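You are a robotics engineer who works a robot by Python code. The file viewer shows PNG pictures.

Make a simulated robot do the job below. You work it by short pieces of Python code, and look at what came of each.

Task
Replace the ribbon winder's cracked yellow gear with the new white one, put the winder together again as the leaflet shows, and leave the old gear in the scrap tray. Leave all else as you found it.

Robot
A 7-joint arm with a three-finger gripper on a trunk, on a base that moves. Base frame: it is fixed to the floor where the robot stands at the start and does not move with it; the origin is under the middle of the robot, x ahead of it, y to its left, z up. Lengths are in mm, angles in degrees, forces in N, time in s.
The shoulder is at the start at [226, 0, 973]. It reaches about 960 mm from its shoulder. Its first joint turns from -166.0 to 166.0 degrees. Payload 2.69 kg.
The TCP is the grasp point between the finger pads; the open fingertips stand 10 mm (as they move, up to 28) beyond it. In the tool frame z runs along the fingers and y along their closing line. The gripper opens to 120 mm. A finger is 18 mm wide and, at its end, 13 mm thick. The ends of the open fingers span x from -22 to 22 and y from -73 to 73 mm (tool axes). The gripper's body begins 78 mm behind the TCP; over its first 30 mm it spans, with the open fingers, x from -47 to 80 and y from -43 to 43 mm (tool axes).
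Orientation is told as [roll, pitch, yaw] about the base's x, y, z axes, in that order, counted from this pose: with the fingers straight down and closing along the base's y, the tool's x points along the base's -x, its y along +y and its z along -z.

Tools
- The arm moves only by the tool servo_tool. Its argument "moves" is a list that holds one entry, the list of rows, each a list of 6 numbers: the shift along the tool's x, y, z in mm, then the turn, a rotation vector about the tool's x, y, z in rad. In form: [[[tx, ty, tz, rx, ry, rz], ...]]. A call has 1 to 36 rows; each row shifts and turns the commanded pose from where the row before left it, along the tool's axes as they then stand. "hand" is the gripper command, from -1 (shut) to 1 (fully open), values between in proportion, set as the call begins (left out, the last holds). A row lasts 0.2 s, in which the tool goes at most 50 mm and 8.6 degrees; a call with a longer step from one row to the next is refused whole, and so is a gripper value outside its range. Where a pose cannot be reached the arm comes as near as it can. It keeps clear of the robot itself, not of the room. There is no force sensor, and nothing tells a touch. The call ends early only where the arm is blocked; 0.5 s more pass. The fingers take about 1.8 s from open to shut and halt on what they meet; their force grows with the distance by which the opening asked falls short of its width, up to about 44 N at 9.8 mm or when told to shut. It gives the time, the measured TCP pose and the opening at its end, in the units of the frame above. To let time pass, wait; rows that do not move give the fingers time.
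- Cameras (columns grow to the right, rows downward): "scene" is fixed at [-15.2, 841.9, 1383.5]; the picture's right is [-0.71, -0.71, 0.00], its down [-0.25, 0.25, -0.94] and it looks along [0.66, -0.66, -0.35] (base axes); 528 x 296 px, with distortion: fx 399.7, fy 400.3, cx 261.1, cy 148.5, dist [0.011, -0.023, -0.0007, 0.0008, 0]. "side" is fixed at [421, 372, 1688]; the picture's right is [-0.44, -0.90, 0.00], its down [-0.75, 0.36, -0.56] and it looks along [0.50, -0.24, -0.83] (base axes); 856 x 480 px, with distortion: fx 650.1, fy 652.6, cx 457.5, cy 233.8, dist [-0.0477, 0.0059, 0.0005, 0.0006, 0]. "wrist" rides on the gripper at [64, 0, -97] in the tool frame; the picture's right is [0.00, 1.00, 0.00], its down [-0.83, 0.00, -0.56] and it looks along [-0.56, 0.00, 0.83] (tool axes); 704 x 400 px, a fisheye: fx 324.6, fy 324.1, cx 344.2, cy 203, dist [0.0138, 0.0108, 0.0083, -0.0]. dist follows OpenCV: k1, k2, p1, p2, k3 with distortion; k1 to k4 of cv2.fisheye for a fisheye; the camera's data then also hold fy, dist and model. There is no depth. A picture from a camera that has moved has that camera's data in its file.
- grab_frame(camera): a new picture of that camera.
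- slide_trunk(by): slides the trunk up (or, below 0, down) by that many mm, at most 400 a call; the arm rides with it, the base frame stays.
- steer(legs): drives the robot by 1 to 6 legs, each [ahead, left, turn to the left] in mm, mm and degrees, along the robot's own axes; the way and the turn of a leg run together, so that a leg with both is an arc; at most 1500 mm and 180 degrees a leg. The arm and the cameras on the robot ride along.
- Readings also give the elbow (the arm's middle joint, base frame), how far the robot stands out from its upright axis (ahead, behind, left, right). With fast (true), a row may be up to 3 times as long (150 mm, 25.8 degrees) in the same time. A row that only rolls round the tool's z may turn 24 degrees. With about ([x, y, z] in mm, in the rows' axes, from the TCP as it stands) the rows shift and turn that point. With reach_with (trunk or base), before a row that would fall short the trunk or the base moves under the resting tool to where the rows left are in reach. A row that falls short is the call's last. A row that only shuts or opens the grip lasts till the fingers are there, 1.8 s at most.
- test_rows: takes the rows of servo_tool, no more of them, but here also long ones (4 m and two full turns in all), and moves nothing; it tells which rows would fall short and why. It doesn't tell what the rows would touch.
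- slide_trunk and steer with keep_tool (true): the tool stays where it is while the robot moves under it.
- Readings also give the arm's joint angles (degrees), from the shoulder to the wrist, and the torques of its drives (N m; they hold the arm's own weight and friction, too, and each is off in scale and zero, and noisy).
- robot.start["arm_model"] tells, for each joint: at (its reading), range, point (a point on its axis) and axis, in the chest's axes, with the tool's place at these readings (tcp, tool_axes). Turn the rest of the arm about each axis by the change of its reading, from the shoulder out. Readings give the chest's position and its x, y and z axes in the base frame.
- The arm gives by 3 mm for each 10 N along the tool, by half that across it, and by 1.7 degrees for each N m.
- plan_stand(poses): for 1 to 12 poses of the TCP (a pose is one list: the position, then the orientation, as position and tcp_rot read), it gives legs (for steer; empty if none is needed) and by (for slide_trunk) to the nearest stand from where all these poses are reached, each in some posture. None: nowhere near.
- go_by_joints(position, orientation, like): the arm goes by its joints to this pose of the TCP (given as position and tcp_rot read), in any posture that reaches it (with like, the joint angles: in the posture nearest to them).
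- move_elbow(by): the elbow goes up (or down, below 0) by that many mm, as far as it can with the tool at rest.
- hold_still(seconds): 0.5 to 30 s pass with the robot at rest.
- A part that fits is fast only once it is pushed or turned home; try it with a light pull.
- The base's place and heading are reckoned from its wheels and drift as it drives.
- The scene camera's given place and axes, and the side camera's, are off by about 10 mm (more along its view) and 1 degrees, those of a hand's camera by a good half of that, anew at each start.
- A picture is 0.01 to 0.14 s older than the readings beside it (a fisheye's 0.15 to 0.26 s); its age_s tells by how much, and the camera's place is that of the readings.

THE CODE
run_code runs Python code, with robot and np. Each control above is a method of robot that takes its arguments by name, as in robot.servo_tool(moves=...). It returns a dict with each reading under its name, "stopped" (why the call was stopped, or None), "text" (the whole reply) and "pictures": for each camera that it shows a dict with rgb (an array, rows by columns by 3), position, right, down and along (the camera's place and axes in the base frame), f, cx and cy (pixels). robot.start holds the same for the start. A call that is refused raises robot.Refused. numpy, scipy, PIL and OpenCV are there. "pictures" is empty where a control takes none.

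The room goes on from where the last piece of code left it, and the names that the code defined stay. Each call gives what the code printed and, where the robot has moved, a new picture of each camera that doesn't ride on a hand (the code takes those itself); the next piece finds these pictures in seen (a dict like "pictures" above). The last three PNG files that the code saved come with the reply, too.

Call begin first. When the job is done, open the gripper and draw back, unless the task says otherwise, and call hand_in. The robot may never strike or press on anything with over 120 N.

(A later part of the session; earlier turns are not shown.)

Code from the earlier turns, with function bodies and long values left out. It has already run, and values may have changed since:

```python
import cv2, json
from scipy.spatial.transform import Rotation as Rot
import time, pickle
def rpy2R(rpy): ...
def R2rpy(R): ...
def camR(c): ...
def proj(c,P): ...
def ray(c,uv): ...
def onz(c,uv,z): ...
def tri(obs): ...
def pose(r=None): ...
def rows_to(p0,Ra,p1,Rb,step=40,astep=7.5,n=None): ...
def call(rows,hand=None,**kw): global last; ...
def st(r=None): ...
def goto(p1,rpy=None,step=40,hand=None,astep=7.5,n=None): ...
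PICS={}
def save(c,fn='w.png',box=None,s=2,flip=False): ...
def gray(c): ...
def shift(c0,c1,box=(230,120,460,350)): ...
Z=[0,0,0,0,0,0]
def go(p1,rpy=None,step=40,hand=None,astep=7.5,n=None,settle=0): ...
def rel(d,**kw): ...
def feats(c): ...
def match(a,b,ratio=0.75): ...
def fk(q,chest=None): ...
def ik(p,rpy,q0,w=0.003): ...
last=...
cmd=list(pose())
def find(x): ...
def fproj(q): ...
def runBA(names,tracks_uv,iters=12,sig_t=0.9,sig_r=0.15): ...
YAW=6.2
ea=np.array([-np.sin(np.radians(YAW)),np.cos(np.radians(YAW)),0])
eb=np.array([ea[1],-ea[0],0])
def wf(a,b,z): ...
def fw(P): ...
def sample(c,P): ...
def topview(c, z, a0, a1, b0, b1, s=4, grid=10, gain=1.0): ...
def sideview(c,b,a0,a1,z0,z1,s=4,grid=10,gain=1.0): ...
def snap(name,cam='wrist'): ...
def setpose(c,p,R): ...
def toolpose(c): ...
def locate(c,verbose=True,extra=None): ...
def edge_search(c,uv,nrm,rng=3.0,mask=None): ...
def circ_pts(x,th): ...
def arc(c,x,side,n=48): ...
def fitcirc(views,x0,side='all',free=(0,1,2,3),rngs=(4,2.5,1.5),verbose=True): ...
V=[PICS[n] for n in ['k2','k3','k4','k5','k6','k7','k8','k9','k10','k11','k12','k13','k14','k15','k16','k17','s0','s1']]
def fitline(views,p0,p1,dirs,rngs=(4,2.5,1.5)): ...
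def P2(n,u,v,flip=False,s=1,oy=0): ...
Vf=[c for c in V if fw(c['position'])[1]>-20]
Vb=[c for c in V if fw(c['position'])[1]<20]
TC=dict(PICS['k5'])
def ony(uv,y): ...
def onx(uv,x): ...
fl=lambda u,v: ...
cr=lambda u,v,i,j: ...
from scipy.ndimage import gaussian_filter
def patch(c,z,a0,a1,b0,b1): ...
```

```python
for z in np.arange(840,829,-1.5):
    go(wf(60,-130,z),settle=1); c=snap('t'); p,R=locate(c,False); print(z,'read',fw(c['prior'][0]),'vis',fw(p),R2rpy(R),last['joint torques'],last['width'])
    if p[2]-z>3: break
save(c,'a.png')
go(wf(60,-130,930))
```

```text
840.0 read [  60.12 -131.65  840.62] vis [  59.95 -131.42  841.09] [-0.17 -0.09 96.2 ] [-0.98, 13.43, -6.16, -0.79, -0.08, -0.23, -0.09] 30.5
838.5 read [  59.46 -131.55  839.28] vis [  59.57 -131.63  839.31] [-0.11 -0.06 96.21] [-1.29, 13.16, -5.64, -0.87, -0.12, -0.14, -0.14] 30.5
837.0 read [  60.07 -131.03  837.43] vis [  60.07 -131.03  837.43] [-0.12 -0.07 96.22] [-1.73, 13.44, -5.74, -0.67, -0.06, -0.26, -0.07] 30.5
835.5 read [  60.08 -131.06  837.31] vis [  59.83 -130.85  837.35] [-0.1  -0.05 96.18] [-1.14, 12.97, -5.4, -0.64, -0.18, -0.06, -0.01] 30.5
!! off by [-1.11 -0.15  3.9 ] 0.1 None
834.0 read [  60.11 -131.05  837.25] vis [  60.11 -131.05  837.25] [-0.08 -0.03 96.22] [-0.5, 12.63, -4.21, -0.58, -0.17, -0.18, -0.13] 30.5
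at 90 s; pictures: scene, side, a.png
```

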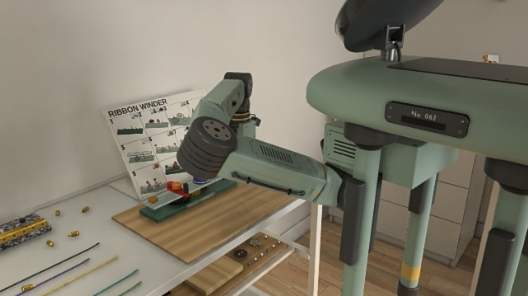

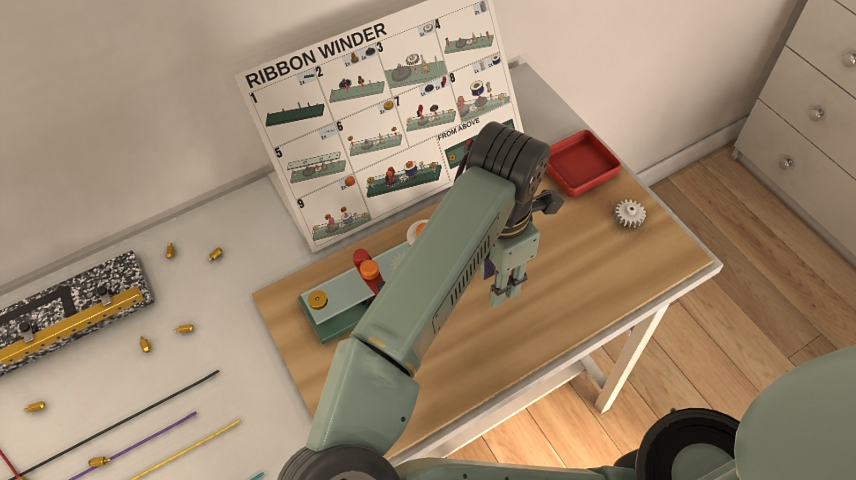

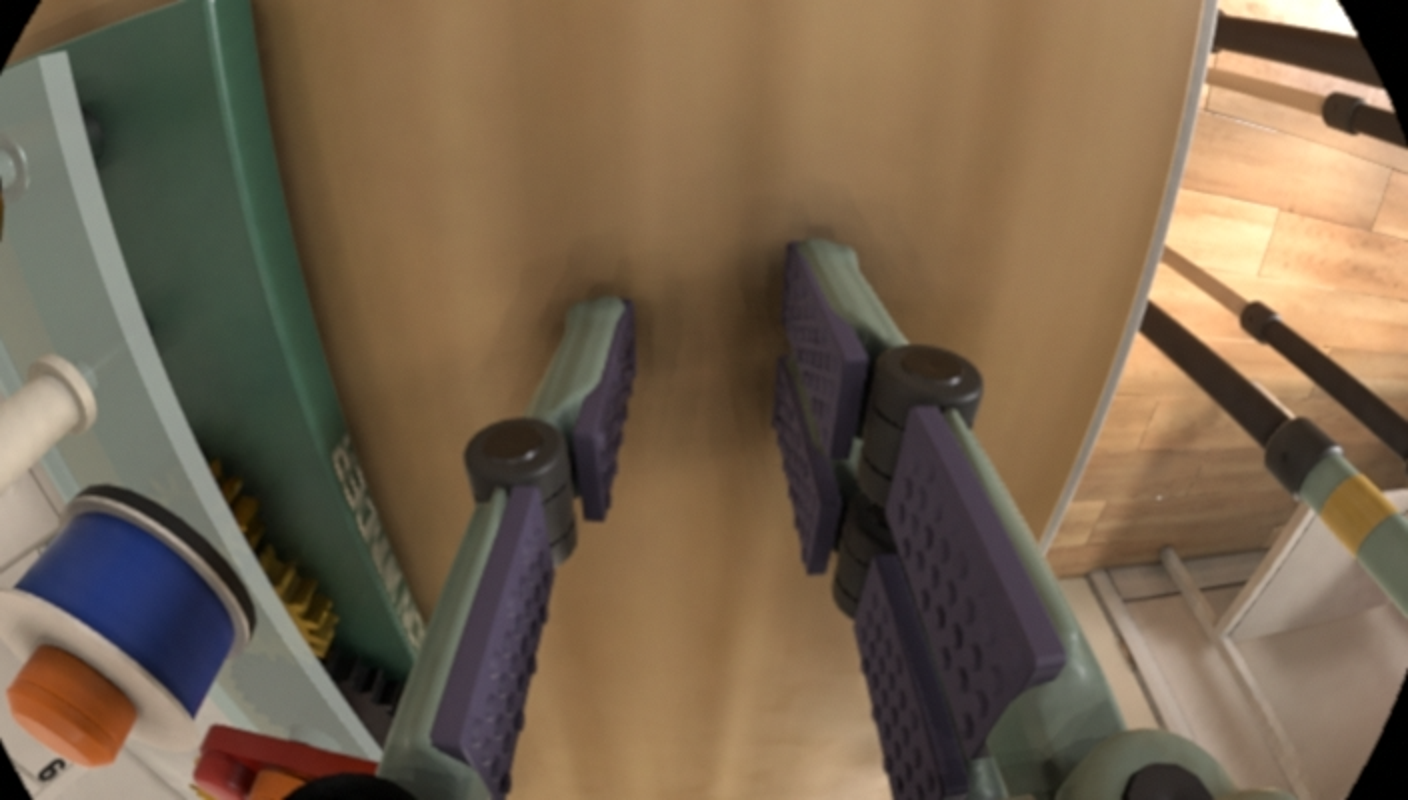

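```python
OFF=np.zeros(3); ROFF=np.zeros(3)
def hw(w): return float(np.clip(w/60-1,-1,1))
def RW(yaw,tilt=(0,0)): return Rot.from_rotvec(np.radians(tilt[0])*ea+np.radians(tilt[1])*eb).as_matrix()@rpy2R([0,0,YAW+yaw])
def look(name='t',verbose=False):
    c=snap(name); locate(c,verbose); return c
def mv(q,R,step=40,hand=None,settle=0,**kw):
    "q in the winder frame; applies the learnt command offset"
    return go(wf(*q)+OFF,Rot.from_rotvec(np.radians(ROFF)).as_matrix()@R,step=step,hand=hand,settle=settle,**kw)
def servo(q,R,tol=0.25,n=6,ztol=0.4,usez=True,name='t',verbose=True,rtol=0.12):
    global OFF,ROFF
    for i in range(n):
        mv(q,R,settle=2); c=look(name); p,Rm=c['loc']; e=wf(*q)-p; er=np.degrees(Rot.from_matrix(R@Rm.T).as_rotvec())
        if not usez: e[2]=0
        ok=np.hypot(*e[:2])<tol and abs(e[2])<ztol and np.abs(er).max()<rtol
        if ok or i==n-1: break
        OFF=OFF+0.8*e; ROFF=ROFF+0.7*er
    if verbose: print('servo it',i,'at',fw(p),'rot err',er,'OFF',OFF,ROFF)
    return c
def overlay(c,circles=(),box=None,s=4,pts=(),gain=1.0,tool=()):
    box=box or (224,70,464,300)
    im=np.clip(c['rgb'][box[1]:box[3],box[0]:box[2]]*gain,0,255).astype(np.uint8); im=cv2.resize(im,None,fx=s,fy=s,interpolation=cv2.INTER_CUBIC)
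    T=lambda uv:(uv-np.array(box[:2])+0.5)*s-0.5
    th=np.linspace(0,2*np.pi,48,endpoint=False)
    for x in circles:
        for u in T(proj(c,circ_pts(x,th))): cv2.circle(im,(int(round(u[0])),int(round(u[1]))),1,(0,255,255),-1)
    for x in tool:
        for u in T(proj(TC,np.c_[x[0]+x[3]*np.cos(th),x[1]+x[3]*np.sin(th),np.full_like(th,x[2])])): cv2.circle(im,(int(round(u[0])),int(round(u[1]))),1,(255,0,255),-1)
    for q in pts:
        u=T(proj(c,wf(*q)))[0]; cv2.drawMarker(im,(int(round(u[0])),int(round(u[1]))),(0,255,0),cv2.MARKER_CROSS,10,1)
    return im
TIP=25.0
A_S=(96.4,0.15); A_C=(191.3,0.25); A_RO=(45.5,0.05); A_R=(-0.3,0.2); A_L=(276.8,0.5)
R90=RW(90)
mv((A_S[0],-60,960),R90,hand=hw(42)); mv((*A_S,950),R90)
c=servo((*A_S,945),R90); i1=overlay(c,[(*A_S,902.6,13.3),(*A_S,890.35,28)],s=3)
mv((*A_S,917.5),R90,step=10); c=servo((*A_S,917.5),R90,name='capS_pre'); locate(c)
save(np.hstack([i1,overlay(c,[(*A_S,902.6,13.3),(*A_S,891,13.3),(*A_S,890.35,28)],s=3)]),'a.png',s=1); save(c,'b.png')
```

```text
servo it 5 at [ 96.68   0.94 944.42] rot err [-0.06  0.06 -0.06] OFF [ 1.68  0.99 -1.34] [ 0.04  0.1  -0.15]
servo it 5 at [ 95.83   0.18 917.18] rot err [-0.09  0.13 -0.06] OFF [ 1.13  0.19 -0.63] [ 0.09  0.19 -0.28]
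locate n 156 / 169 d [-0.32 -0.07  0.45 -0.05  0.02  0.02] sd [0.08 0.11 0.18]
at 101 s; pictures: scene, side, a.png, b.png
```

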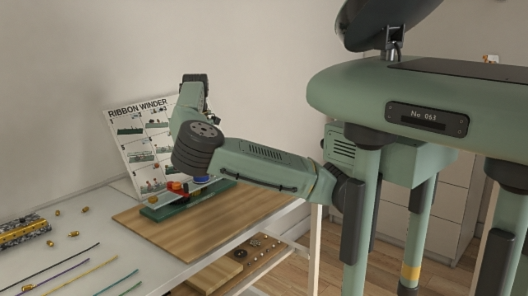

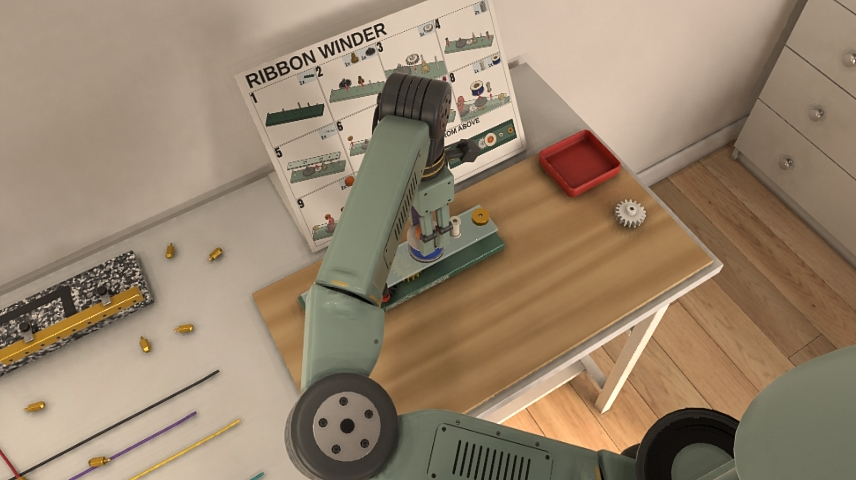

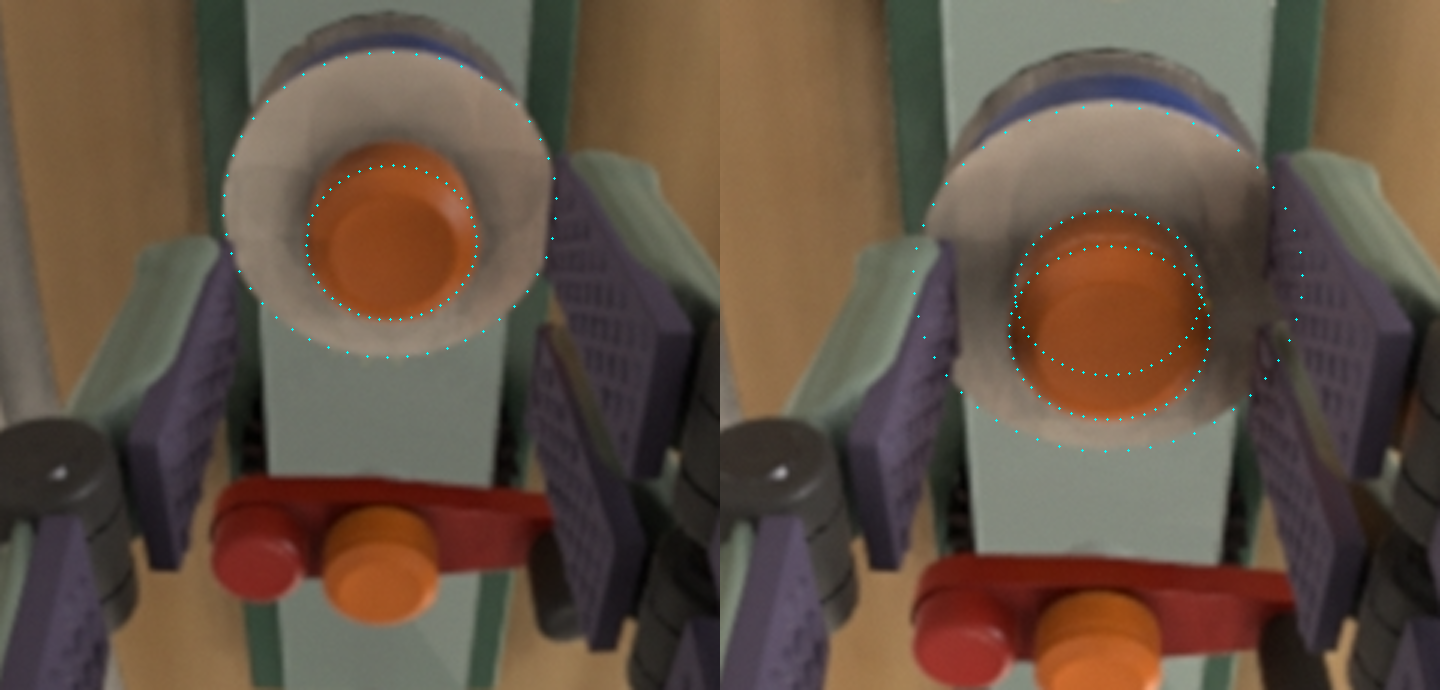

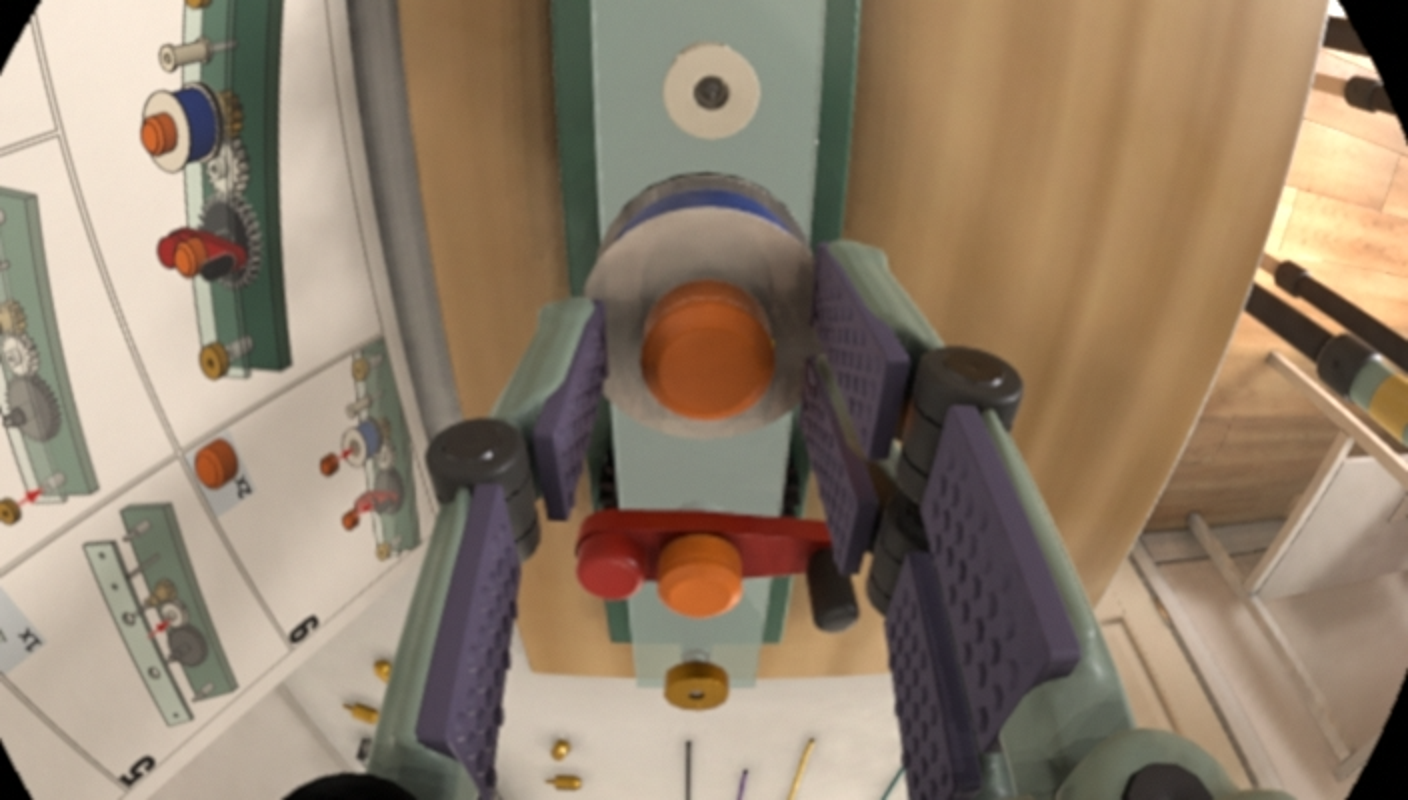

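```python
mv((*A_S,945),R90,step=15,settle=2)
t0=time.time()
for da,db in [(0,0),(0,0),(.4,0),(.8,0),(1.2,0),(1.6,0),(1.2,0),(.8,0),(.4,0),(0,0),(0,.4),(0,.8),(0,1.2),(0,1.6),(0,1.2),(0,.8),(0,.4),(0,0),(0,0),(0,0)]:
    mv((A_S[0]+da,A_S[1]+db,945),R90,settle=2); c=look(); print(da,db,'vis',fw(c['loc'][0])-(*A_S,945),np.degrees(Rot.from_matrix(c['loc'][1]@R90.T).as_rotvec()),'read',fw(c['prior'][0])-(*A_S,945),last['time_s'])
print(time.time()-t0)
```

```text
0 0 vis [-0.37 -0.27  0.23] [ 0.06 -0.12  0.04] read [-0.37 -0.05  0.14] 102.6
0 0 vis [-0.35 -0.26  0.26] [ 0.06 -0.1   0.04] read [-0.37 -0.05  0.09] 103.3
0.4 0 vis [-0.37 -0.27  0.27] [ 0.05 -0.11  0.04] read [-0.37 -0.05  0.09] 104.0
0.8 0 vis [ 0.47 -0.74  0.32] [ 0.04 -0.1   0.04] read [ 0.64 -0.74  0.31] 104.7
1.2 0 vis [ 1.2  -0.08  0.16] [ 0.06 -0.12  0.02] read [ 1.65  0.14 -0.03] 105.4
1.6 0 vis [ 1.16 -0.12  0.12] [ 0.05 -0.14  0.02] read [ 1.64  0.14 -0.03] 106.1
1.2 0 vis [ 1.15 -0.12  0.13] [ 0.06 -0.14  0.03] read [ 1.64  0.19 -0.03] 106.8
0.8 0 vis [ 1.16 -0.09  0.16] [ 0.05 -0.12  0.03] read [ 1.64  0.14 -0.03] 107.5
0.4 0 vis [ 0.45 -0.95  0.19] [ 0.07 -0.15  0.05] read [ 0.27 -0.88 -1.17] 108.2
0 0 vis [-0.35 -0.19 -0.82] [ 0.07 -0.1   0.04] read [ 0.28  0.07 -0.89] 108.9
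0 0.4 vis [-0.29 -0.25 -0.79] [ 0.05 -0.11  0.05] read [ 0.33  0.03 -0.84] 109.6
0 0.8 vis [ 0.32  0.48 -0.8 ] [ 0.07 -0.11  0.04] read [ 0.18 -0.22 -1.52] 110.3
0 1.2 vis [ 0.31  0.5  -0.78] [ 0.07 -0.11  0.05] read [ 0.23 -0.21 -1.47] 111.0
0 1.6 vis [-0.6   1.15  0.35] [ 0.06 -0.07  0.02] read [-0.86  1.29  0.52] 111.7
0 1.2 vis [-0.43  1.17  0.34] [ 0.05 -0.08  0.04] read [-0.81  1.3   0.46] 112.4
0 0.8 vis [-0.41  1.17  0.28] [ 0.06 -0.09  0.04] read [-0.81  1.3   0.47] 113.1
0 0.4 vis [-0.19 -0.38  0.28] [ 0.04 -0.14  0.05] read [-0.36  0.61 -0.11] 113.8
0 0 vis [-0.27 -0.35  0.16] [ 0.06 -0.14  0.04] read [-0.41  0.65 -0.21] 114.5
0 0 vis [-0.31 -0.33  0.15] [ 0.07 -0.14  0.05] read [-0.41  0.65 -0.15] 115.2
0 0 vis [-0.27 -0.33  0.17] [ 0.06 -0.14  0.03] read [-0.41  0.65 -0.15] 115.9
56.35350775718689
at 116 s; pictures: scene, side
```

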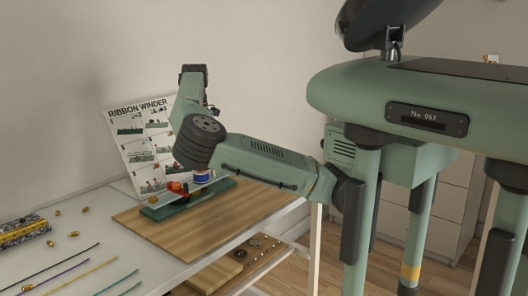

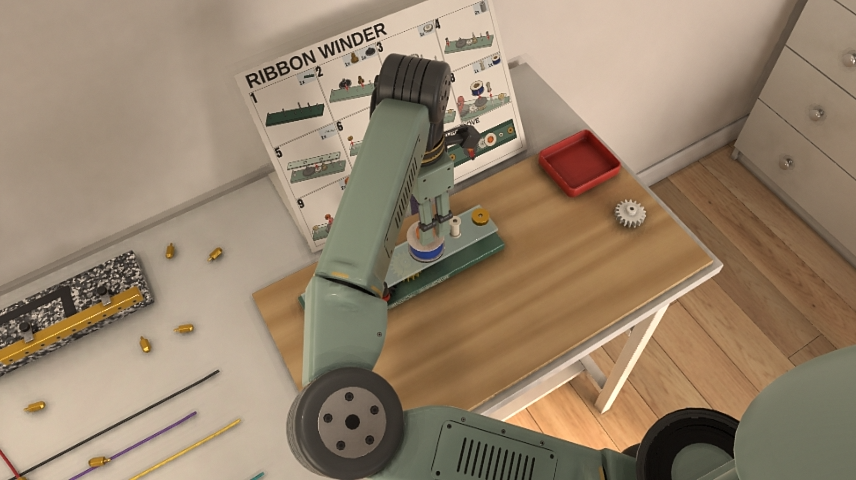

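```python
def servo(q,R,tol=0.4,n=8,ztol=0.6,name='t',verbose=True,jig=1.5):
    global OFF,ROFF
    q=np.array(q,float)
    for i in range(n):
        if i: mv(q+(0,0,jig),R)
        mv(q,R,settle=1); c=look(name); p,Rm=c['loc']; e=wf(*q)-p; er=np.degrees(Rot.from_matrix(R@Rm.T).as_rotvec())
        ok=np.hypot(*e[:2])<tol and abs(e[2])<ztol and np.abs(er).max()<0.25
        if ok or i==n-1: break
        OFF=OFF+(0.7 if np.linalg.norm(e)>1.3 else 0.35)*e; ROFF=ROFF+0.4*er
    if verbose: print('servo it',i,'at',fw(p),'rot err',er,'OFF',OFF,ROFF)
    return c
def rep(c,tag=''):
    p,R=c['loc']; cm=fw(cmd[0]-OFF); print(tag,'cmd',cm,'at',fw(p),'lag',fw(p)-cm,'rot',np.degrees(Rot.from_matrix(R@cmd[1].T).as_rotvec())+ROFF,'w',last['width'],'tq',last['joint torques'][1:3],last['joint torques'][6])
def grip(w):
    call([Z],hand=hw(w)); call([Z,Z]); return last['width']
mv((*A_S,917.5),R90,step=10); c=servo((*A_S,917.5),R90,name='capS_pre')
print(grip(27.5)); print(grip(15)); c=look('capS_g'); rep(c)
ims=[overlay(c,[(*A_S,902.6,13.3),(*A_S,890.35,28)],s=3)]
for dz in (1.5,3,4.5):
    mv((*A_S,917.5+dz),R90,settle=1); c=look(); rep(c); print('   spool',end=' '); fitcirc([c],(*A_S,890,28),'near',free=(1,2))
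ims.append(overlay(c,[(*A_S,902.6,13.3),(*A_S,890.35,28)],s=3))
save(np.hstack(ims),'a.png',s=1)
```

```text
servo it 0 at [ 96.07  -0.02 917.29] rot err [-0.05  0.1  -0.05] OFF [ 1.13  0.19 -0.63] [ 0.09  0.19 -0.28]
27.4
26.5
 cmd [ 96.4    0.15 917.5 ] at [ 96.11   0.76 917.35] lag [-0.29  0.61 -0.15] rot [-0.32  0.13  0.06] w 26.5 tq [18.06, -7.07] -0.05
 cmd [ 96.4    0.15 919.  ] at [ 96.     0.77 917.12] lag [-0.4   0.62 -1.88] rot [-0.28  0.01  0.06] w 26.5 tq [18.95, -7.05] -0.12
   spool [ 96.4    0.04 887.68  28.  ] n 23 med 0.23
 cmd [ 96.4    0.15 920.5 ] at [ 96.     0.76 917.25] lag [-0.4   0.61 -3.25] rot [-0.13  0.1   0.01] w 26.5 tq [20.99, -8.12] -0.09
   spool [ 96.4    0.07 888.08  28.  ] n 23 med 0.23
 cmd [ 96.4    0.15 922.  ] at [ 96.13   0.3  921.11] lag [-0.27  0.15 -0.89] rot [-0.    0.33  0.02] w 26.5 tq [18.98, -7.08] -0.09
   spool [ 96.4   -0.04 887.87  28.  ] n 23 med 0.11
at 122 s; pictures: scene, side, a.png
```

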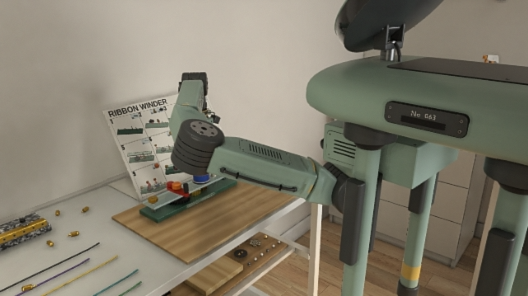

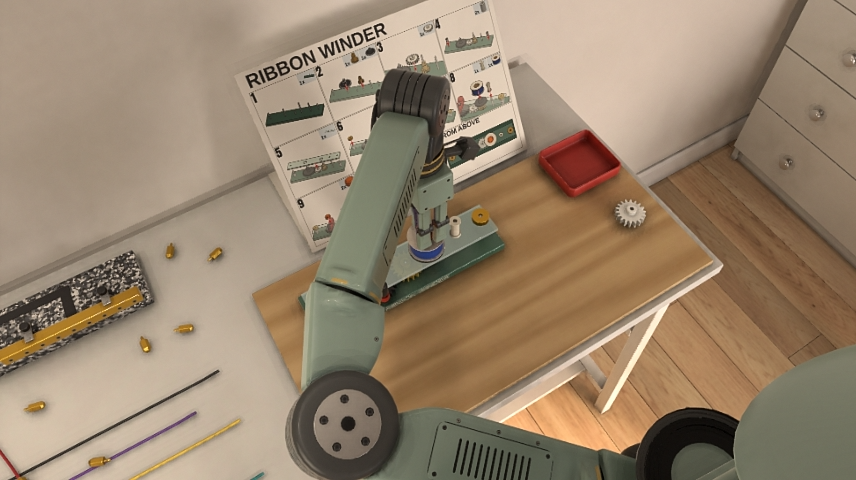

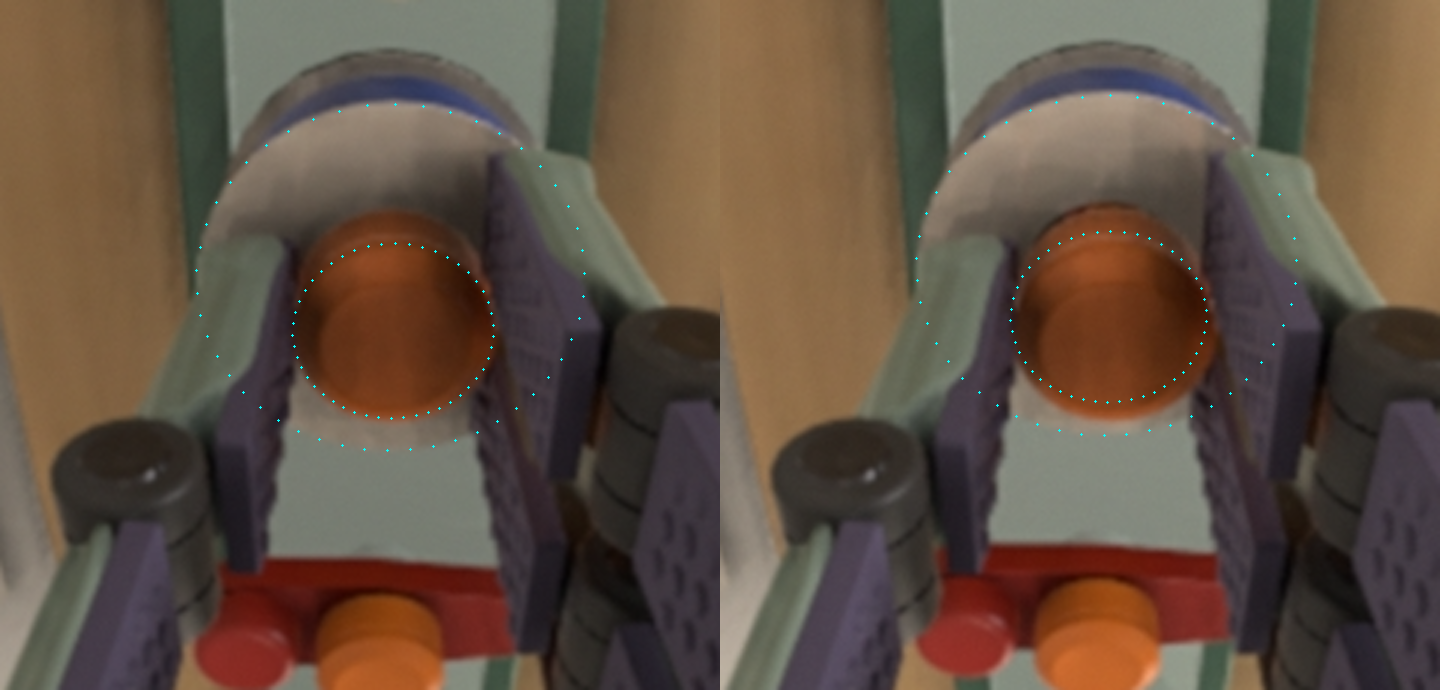

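```python
def inhand(c,x0,side='far',free=(0,1),yaw=90,**kw):
    d=dict(c); setpose(d,wf(0,0,0),RW(yaw)); return fitcirc([d],x0,side,free,**kw)
def handview(c,yaw=90):
    d=dict(c); setpose(d,wf(0,0,0),RW(yaw)); return d
mv((*A_S,940),R90,step=4); mv((*A_S,970),R90,step=15,settle=1); c=look('capS_up'); rep(c)
for n in ('capS_g','capS_up'):
    x=inhand(PICS[n],(0,0,902.6-917.3,13.3),rngs=(2.5,1.5))
save(overlay(c,[(*A_S,890.35,28)],s=4),'a.png',s=1)
print(fw(onz(PICS['k17'],[(250,275),(350,279),(450,277)],812)))
```

```text
cmd [ 96.4    0.15 970.  ] at [ 96.47   0.08 969.95] lag [ 0.07 -0.07 -0.05] rot [-0.01  0.37  0.04] w 26.5 tq [18.67, -6.5] -0.11
[  0.69  -0.72 -14.7   13.3 ] n 23 med 0.12
[  0.78  -0.79 -14.7   13.3 ] n 20 med 0.29
[[ 243.16 -231.93  812.  ]
 [ 120.77 -234.47  812.  ]
 [  -2.99 -234.37  812.  ]]
at 124 s; pictures: scene, side, a.png
```

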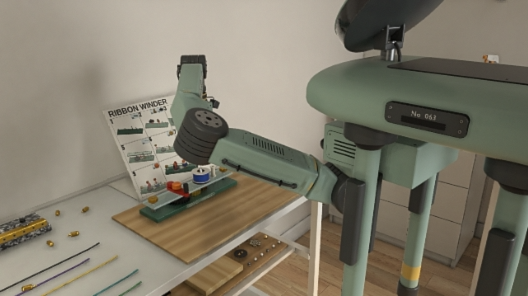

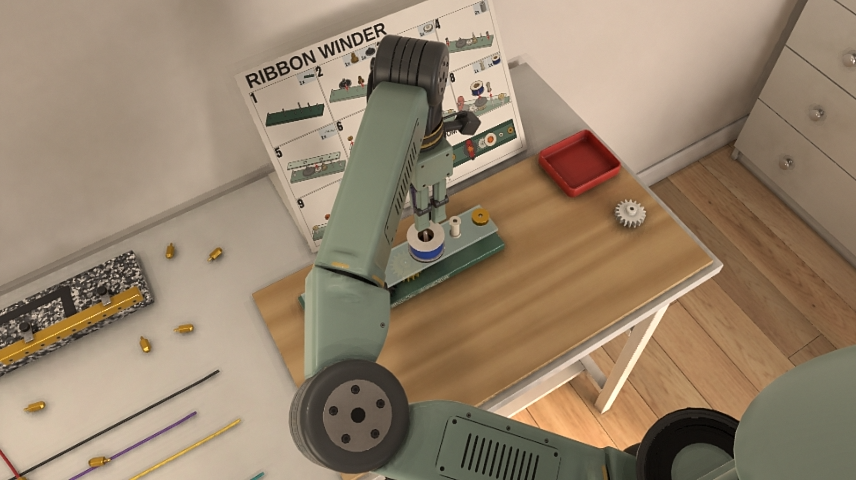

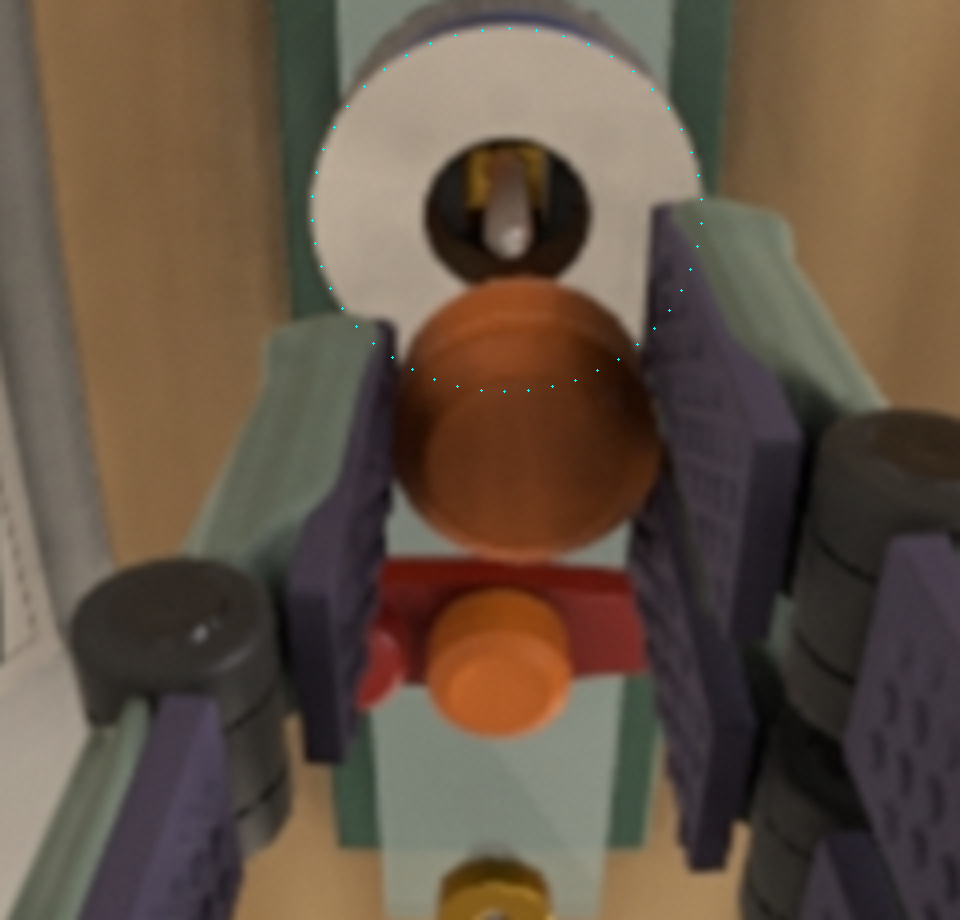

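```python
def zread(): return last['position'][2]
def touchdown(a,b,R,z0,zmin,dz=1.5,lagmax=1.4,verbose=True):
    "lower until the hand lags behind its command"
    z=z0; hist=[]
    while z>=zmin-1e-6:
        mv((a,b,z),R,settle=1,step=10); c=look(); zz=c['loc'][0][2]; hist.append((round(z,1),round(float(zz),2)))
        if zz-z>lagmax: break
        z-=dz
    if verbose: print('touchdown',hist)
    return c
PARK={}
mv((-20,-100,960),R90); mv((-20,-100,856),R90,step=25)
c=servo((-20,-100,854),R90,tol=1.0)
c=touchdown(-20,-100,R90,852,835,dz=2); rep(c)
save(overlay(c,s=4),'a.png',s=1)
```

```text
servo it 7 at [-20.16 -99.58 854.22] rot err [ 0.17 -0.09  0.21] OFF [ 0.53  0.43 -0.99] [ 0.12 -0.04 -0.29]
touchdown [(852, 852.05), (850, 849.71), (848, 848.0), (846, 846.17), (844, 843.82), (842, 841.76), (840, 839.69), (838, 837.53), (836, 837.11)]
 cmd [ -20. -100.  836.] at [ -20.24 -100.07  837.11] lag [-0.24 -0.07  1.11] rot [-0.18  0.   -0.26] w 26.5 tq [13.4, -5.32] -0.11
at 139 s; pictures: scene, side, a.png
```

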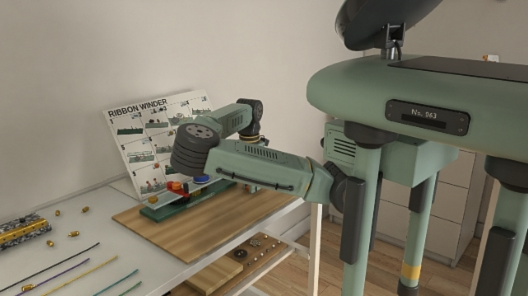

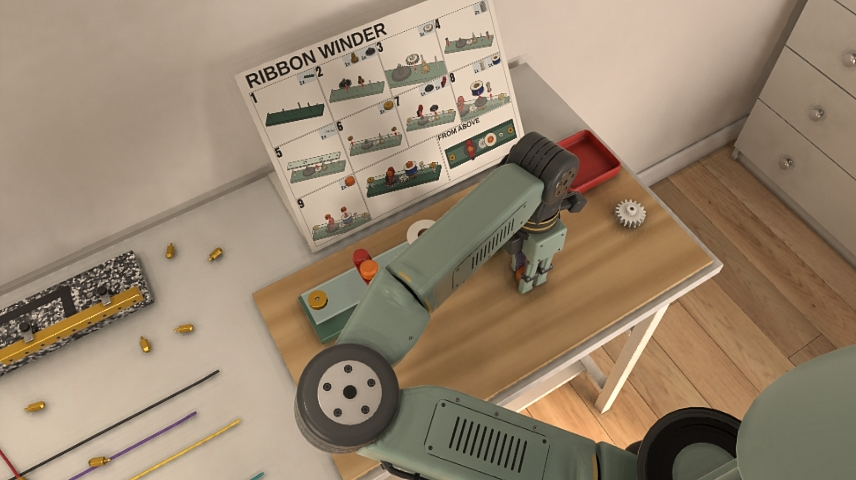

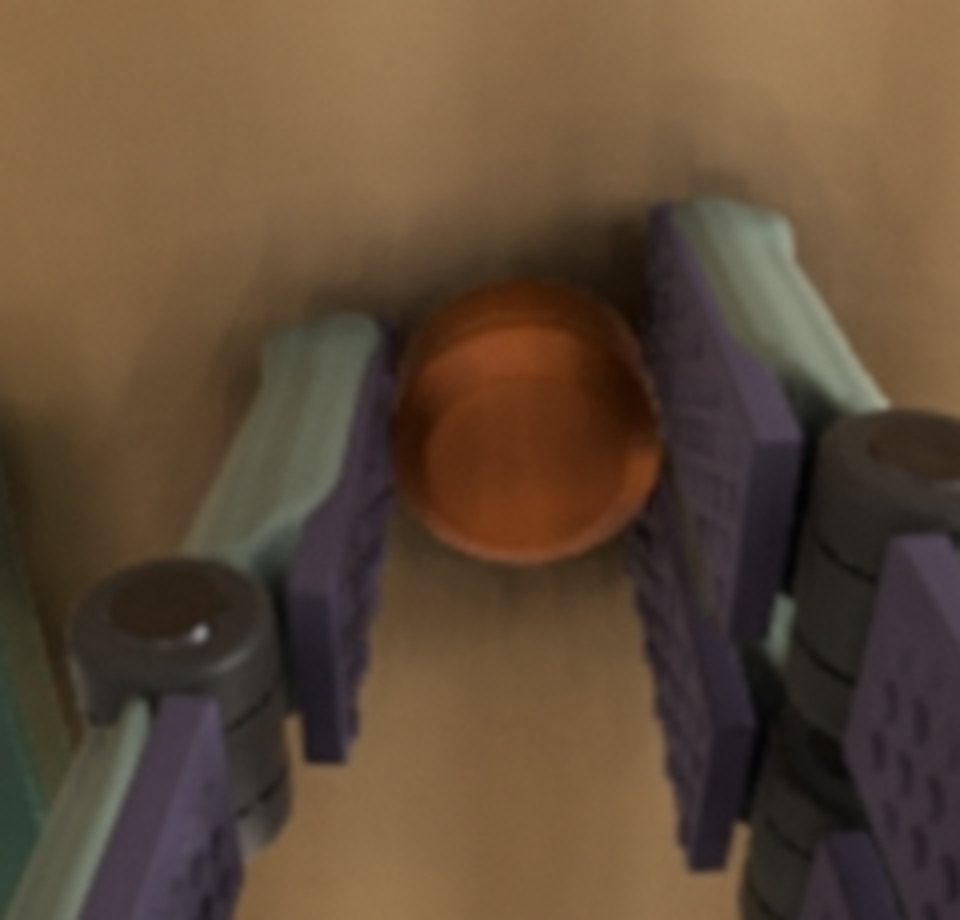

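```python
TIP=27.3; ZB=810.0
mv((-20,-100,837.3),R90); grip(28); grip(40); c=look('capS_rel'); x=inhand(c,(0.7,-0.7,-14.7,13.3),rngs=(2.5,1.5)); i1=overlay(c,s=3)
PARK['capS']=fw(c['loc'][0])+x[:3]; print(PARK)
mv((-20,-100,870),R90,step=10); mv((-20,-100,950),R90); mv((*A_C,950),R90,hand=hw(36))
mv((*A_C,925),R90); c=servo((*A_C,925),R90,tol=0.6)
save(np.hstack([i1,overlay(c,[(*A_C,880.5,13.4),(*A_C,868.5,13.4),(191.5,30.3,873.7,11),(191.8,-42.2,887.7,7)],s=3)]),'a.png',s=1)
print('cw',end=' '); fitcirc(V,(191.5,30.3,873.7,11),'far'); print('knob',end=' '); fitcirc(V,(191.8,-42.2,887,7),'far')
```

```text
[  1.29  -0.66 -14.7   13.3 ] n 24 med 0.28
{'capS': array([ -18.97, -100.97,  822.29])}
servo it 4 at [191.16   0.3  924.86] rot err [-0.07  0.13  0.06] OFF [ 1.46  0.37 -0.96] [ 0.3  -0.07 -0.3 ]
cw [191.47  29.21 875.52  10.79] n 349 med 0.27
knob [191.41 -41.69 892.07   7.04] n 367 med 0.33
at 151 s; pictures: scene, side, a.png
```

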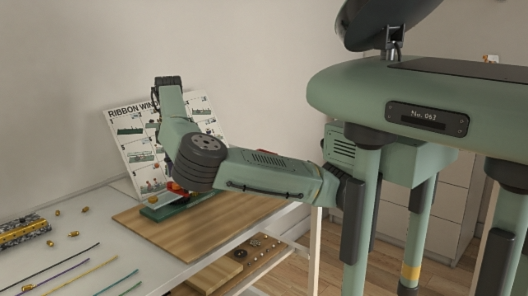

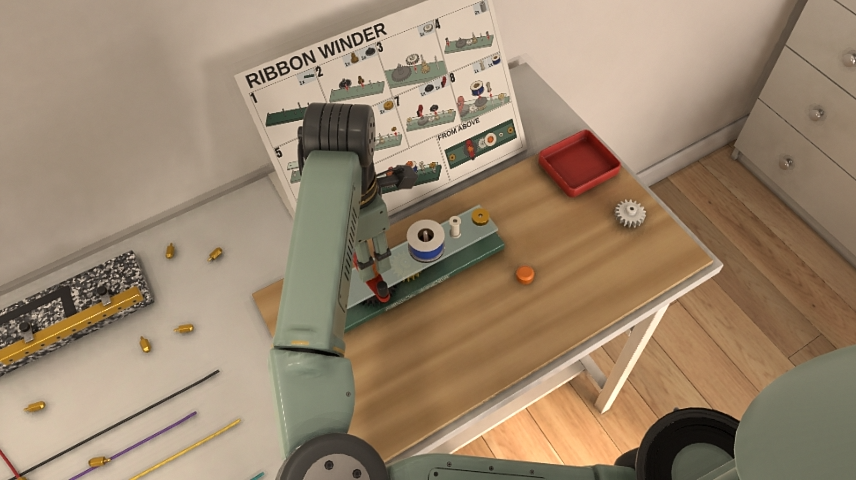

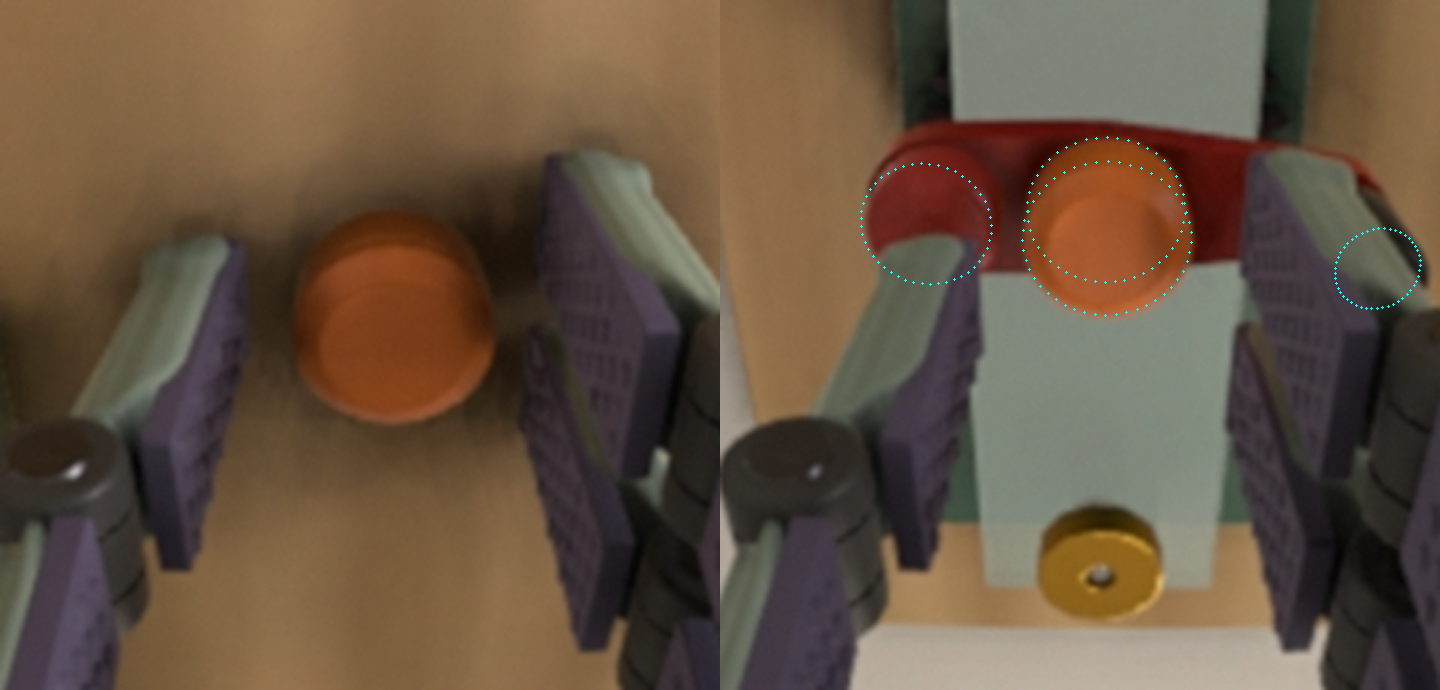

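```python
R00=RW(0)
mv((*A_C,950),R90); mv((*A_C,950),R00,hand=hw(40)); mv((*A_C,920),R00); c=servo((*A_C,920),R00,tol=0.6)
mv((*A_C,897.3),R00,step=8); c=servo((A_C[0]-0.5,A_C[1],897.3),R00,name='capC_pre')
save(overlay(c,[(*A_C,880.5,13.4),(*A_C,868.5,13.4),(191.5,29.2,875.5,10.8),(191.4,-41.7,892,7)],s=4,box=(224,40,464,300)),'a.png',s=1)
fitcirc([c],(*A_C,880.5,13.4),'far',free=(0,1),rngs=(2,1.5))
```

```text
servo it 2 at [191.08   0.33 919.61] rot err [-0.18  0.01  0.2 ] OFF [ 1.76  0.09 -0.82] [ 0.09 -0.   -0.25]
servo it 1 at [190.53   0.54 897.24] rot err [-0.12 -0.02  0.21] OFF [ 1.88 -0.1  -0.51] [ 0.04 -0.04 -0.17]
[191.82   0.66 880.5   13.4 ] n 23 med 0.19
at 160 s; pictures: scene, side, a.png
```

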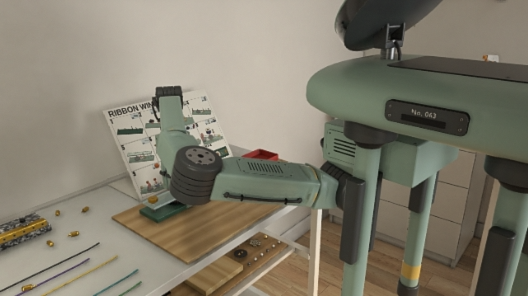

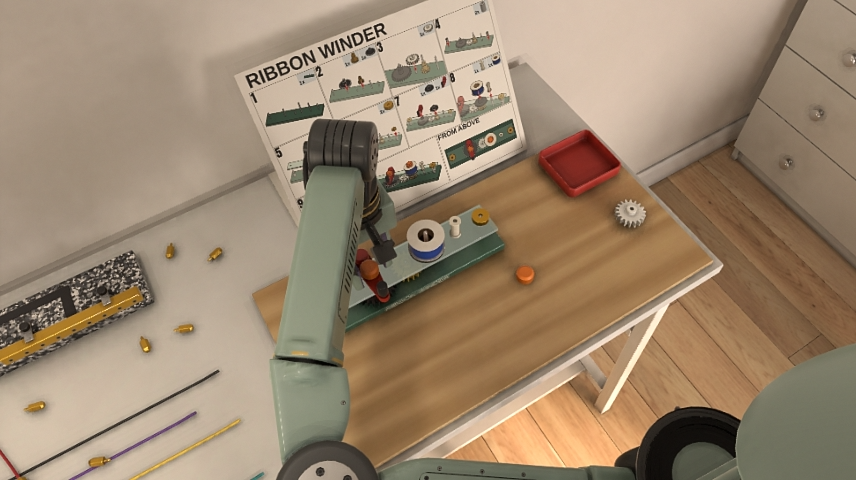

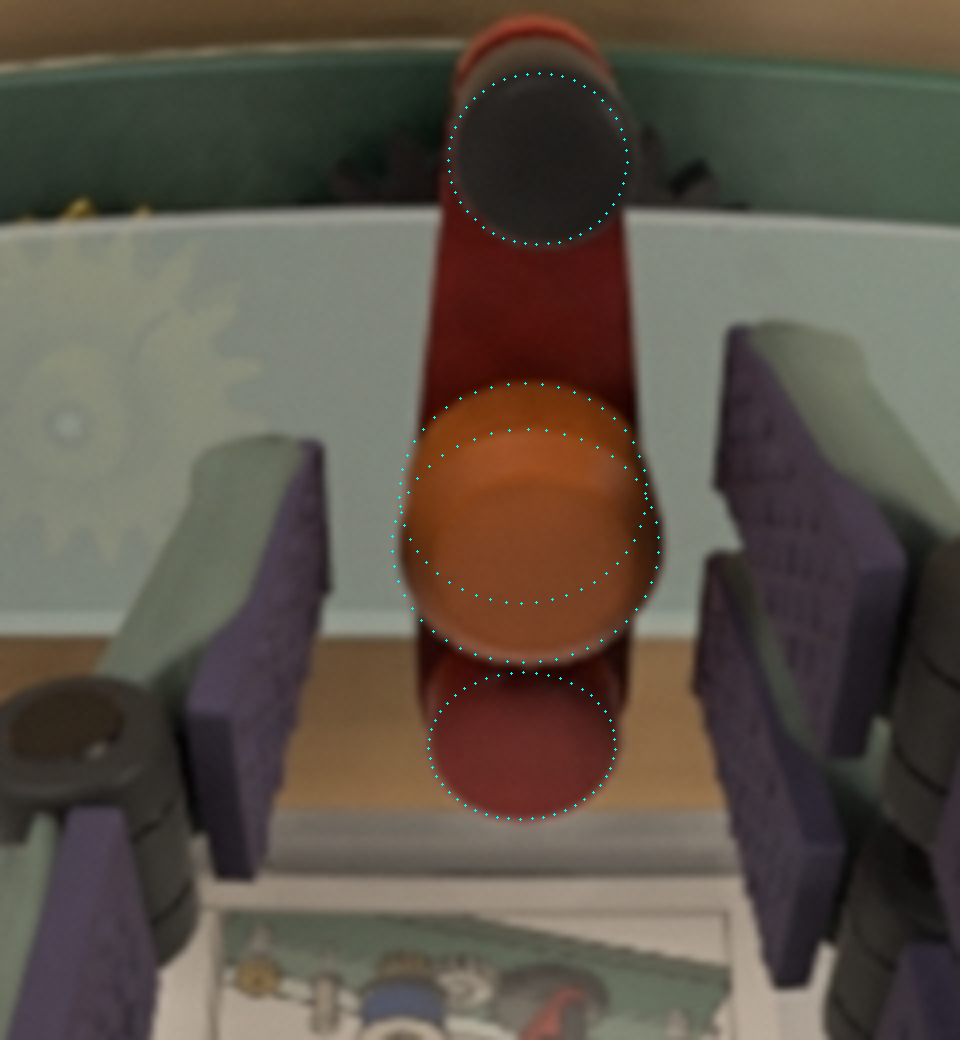

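```python
def pull(a,b,z0,R,steps=(1.5,3,4.5,6,7.5),maxlag=7):
    for dz in steps:
        mv((a,b,z0+dz),R,settle=1); c=look(); rep(c)
        z=c['loc'][0][2]
        if z-z0>2.5 and z0+dz-z<1.8: return True
        if z0+dz-z>maxlag: break
    return False
print(grip(27.5),grip(15)); c=look('capC_g'); rep(c); inhand(c,(0.5,0,880.5-897.3,13.3),yaw=0,rngs=(2.5,1.5))
ok=pull(A_C[0]-0.5,A_C[1],897.3,R00); print(ok)
if ok:
    mv((A_C[0]-0.5,A_C[1],918),R00,step=4); mv((A_C[0]-0.5,A_C[1],955),R00,step=15,settle=1); c=look('capC_up'); inhand(c,(0.5,0,880.5-897.3,13.3),yaw=0,rngs=(2.5,1.5))
    save(overlay(c,s=4,box=(224,0,464,260)),'a.png',s=1)
    mv((240,-100,955),R90); mv((240,-100,848),R90,step=25)
    c=touchdown(240,-100,R90,843,836,dz=1.5,lagmax=1.0); rep(c)
```

```text
27.9 26.5
 cmd [190.8    0.25 897.3 ] at [191.19   0.7  896.95] lag [ 0.39  0.45 -0.35] rot [ 0.07  0.1  -0.27] w 26.5 tq [18.98, -7.16] -0.11
[  0.72   0.73 -16.8   13.3 ] n 23 med 0.18
 cmd [190.8    0.25 898.8 ] at [191.16   0.67 896.82] lag [ 0.36  0.42 -1.98] rot [ 0.08  0.05 -0.27] w 26.5 tq [20.16, -7.77] -0.15
 cmd [190.8    0.25 900.3 ] at [191.21   0.66 896.76] lag [ 0.41  0.41 -3.54] rot [ 0.06  0.03 -0.27] w 26.5 tq [21.05, -9.14] -0.17
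 cmd [190.8    0.25 901.8 ] at [190.68   0.35 901.55] lag [-0.12  0.1  -0.25] rot [ 0.15  0.03 -0.26] w 26.5 tq [20.14, -7.59] -0.16
True
[  0.67  -0.08 -16.8   13.3 ] n 23 med 0.26
touchdown [(843, 842.14), (841.5, 841.29), (840.0, 839.29), (838.5, 839.1), (837.0, 839.06)]
 cmd [ 240. -100.  837.] at [240.11 -99.74 839.06] lag [0.11 0.26 2.06] rot [ 0.01 -0.17 -0.25] w 26.5 tq [14.6, -4.94] -0.15
at 174 s; pictures: scene, side, a.png
```

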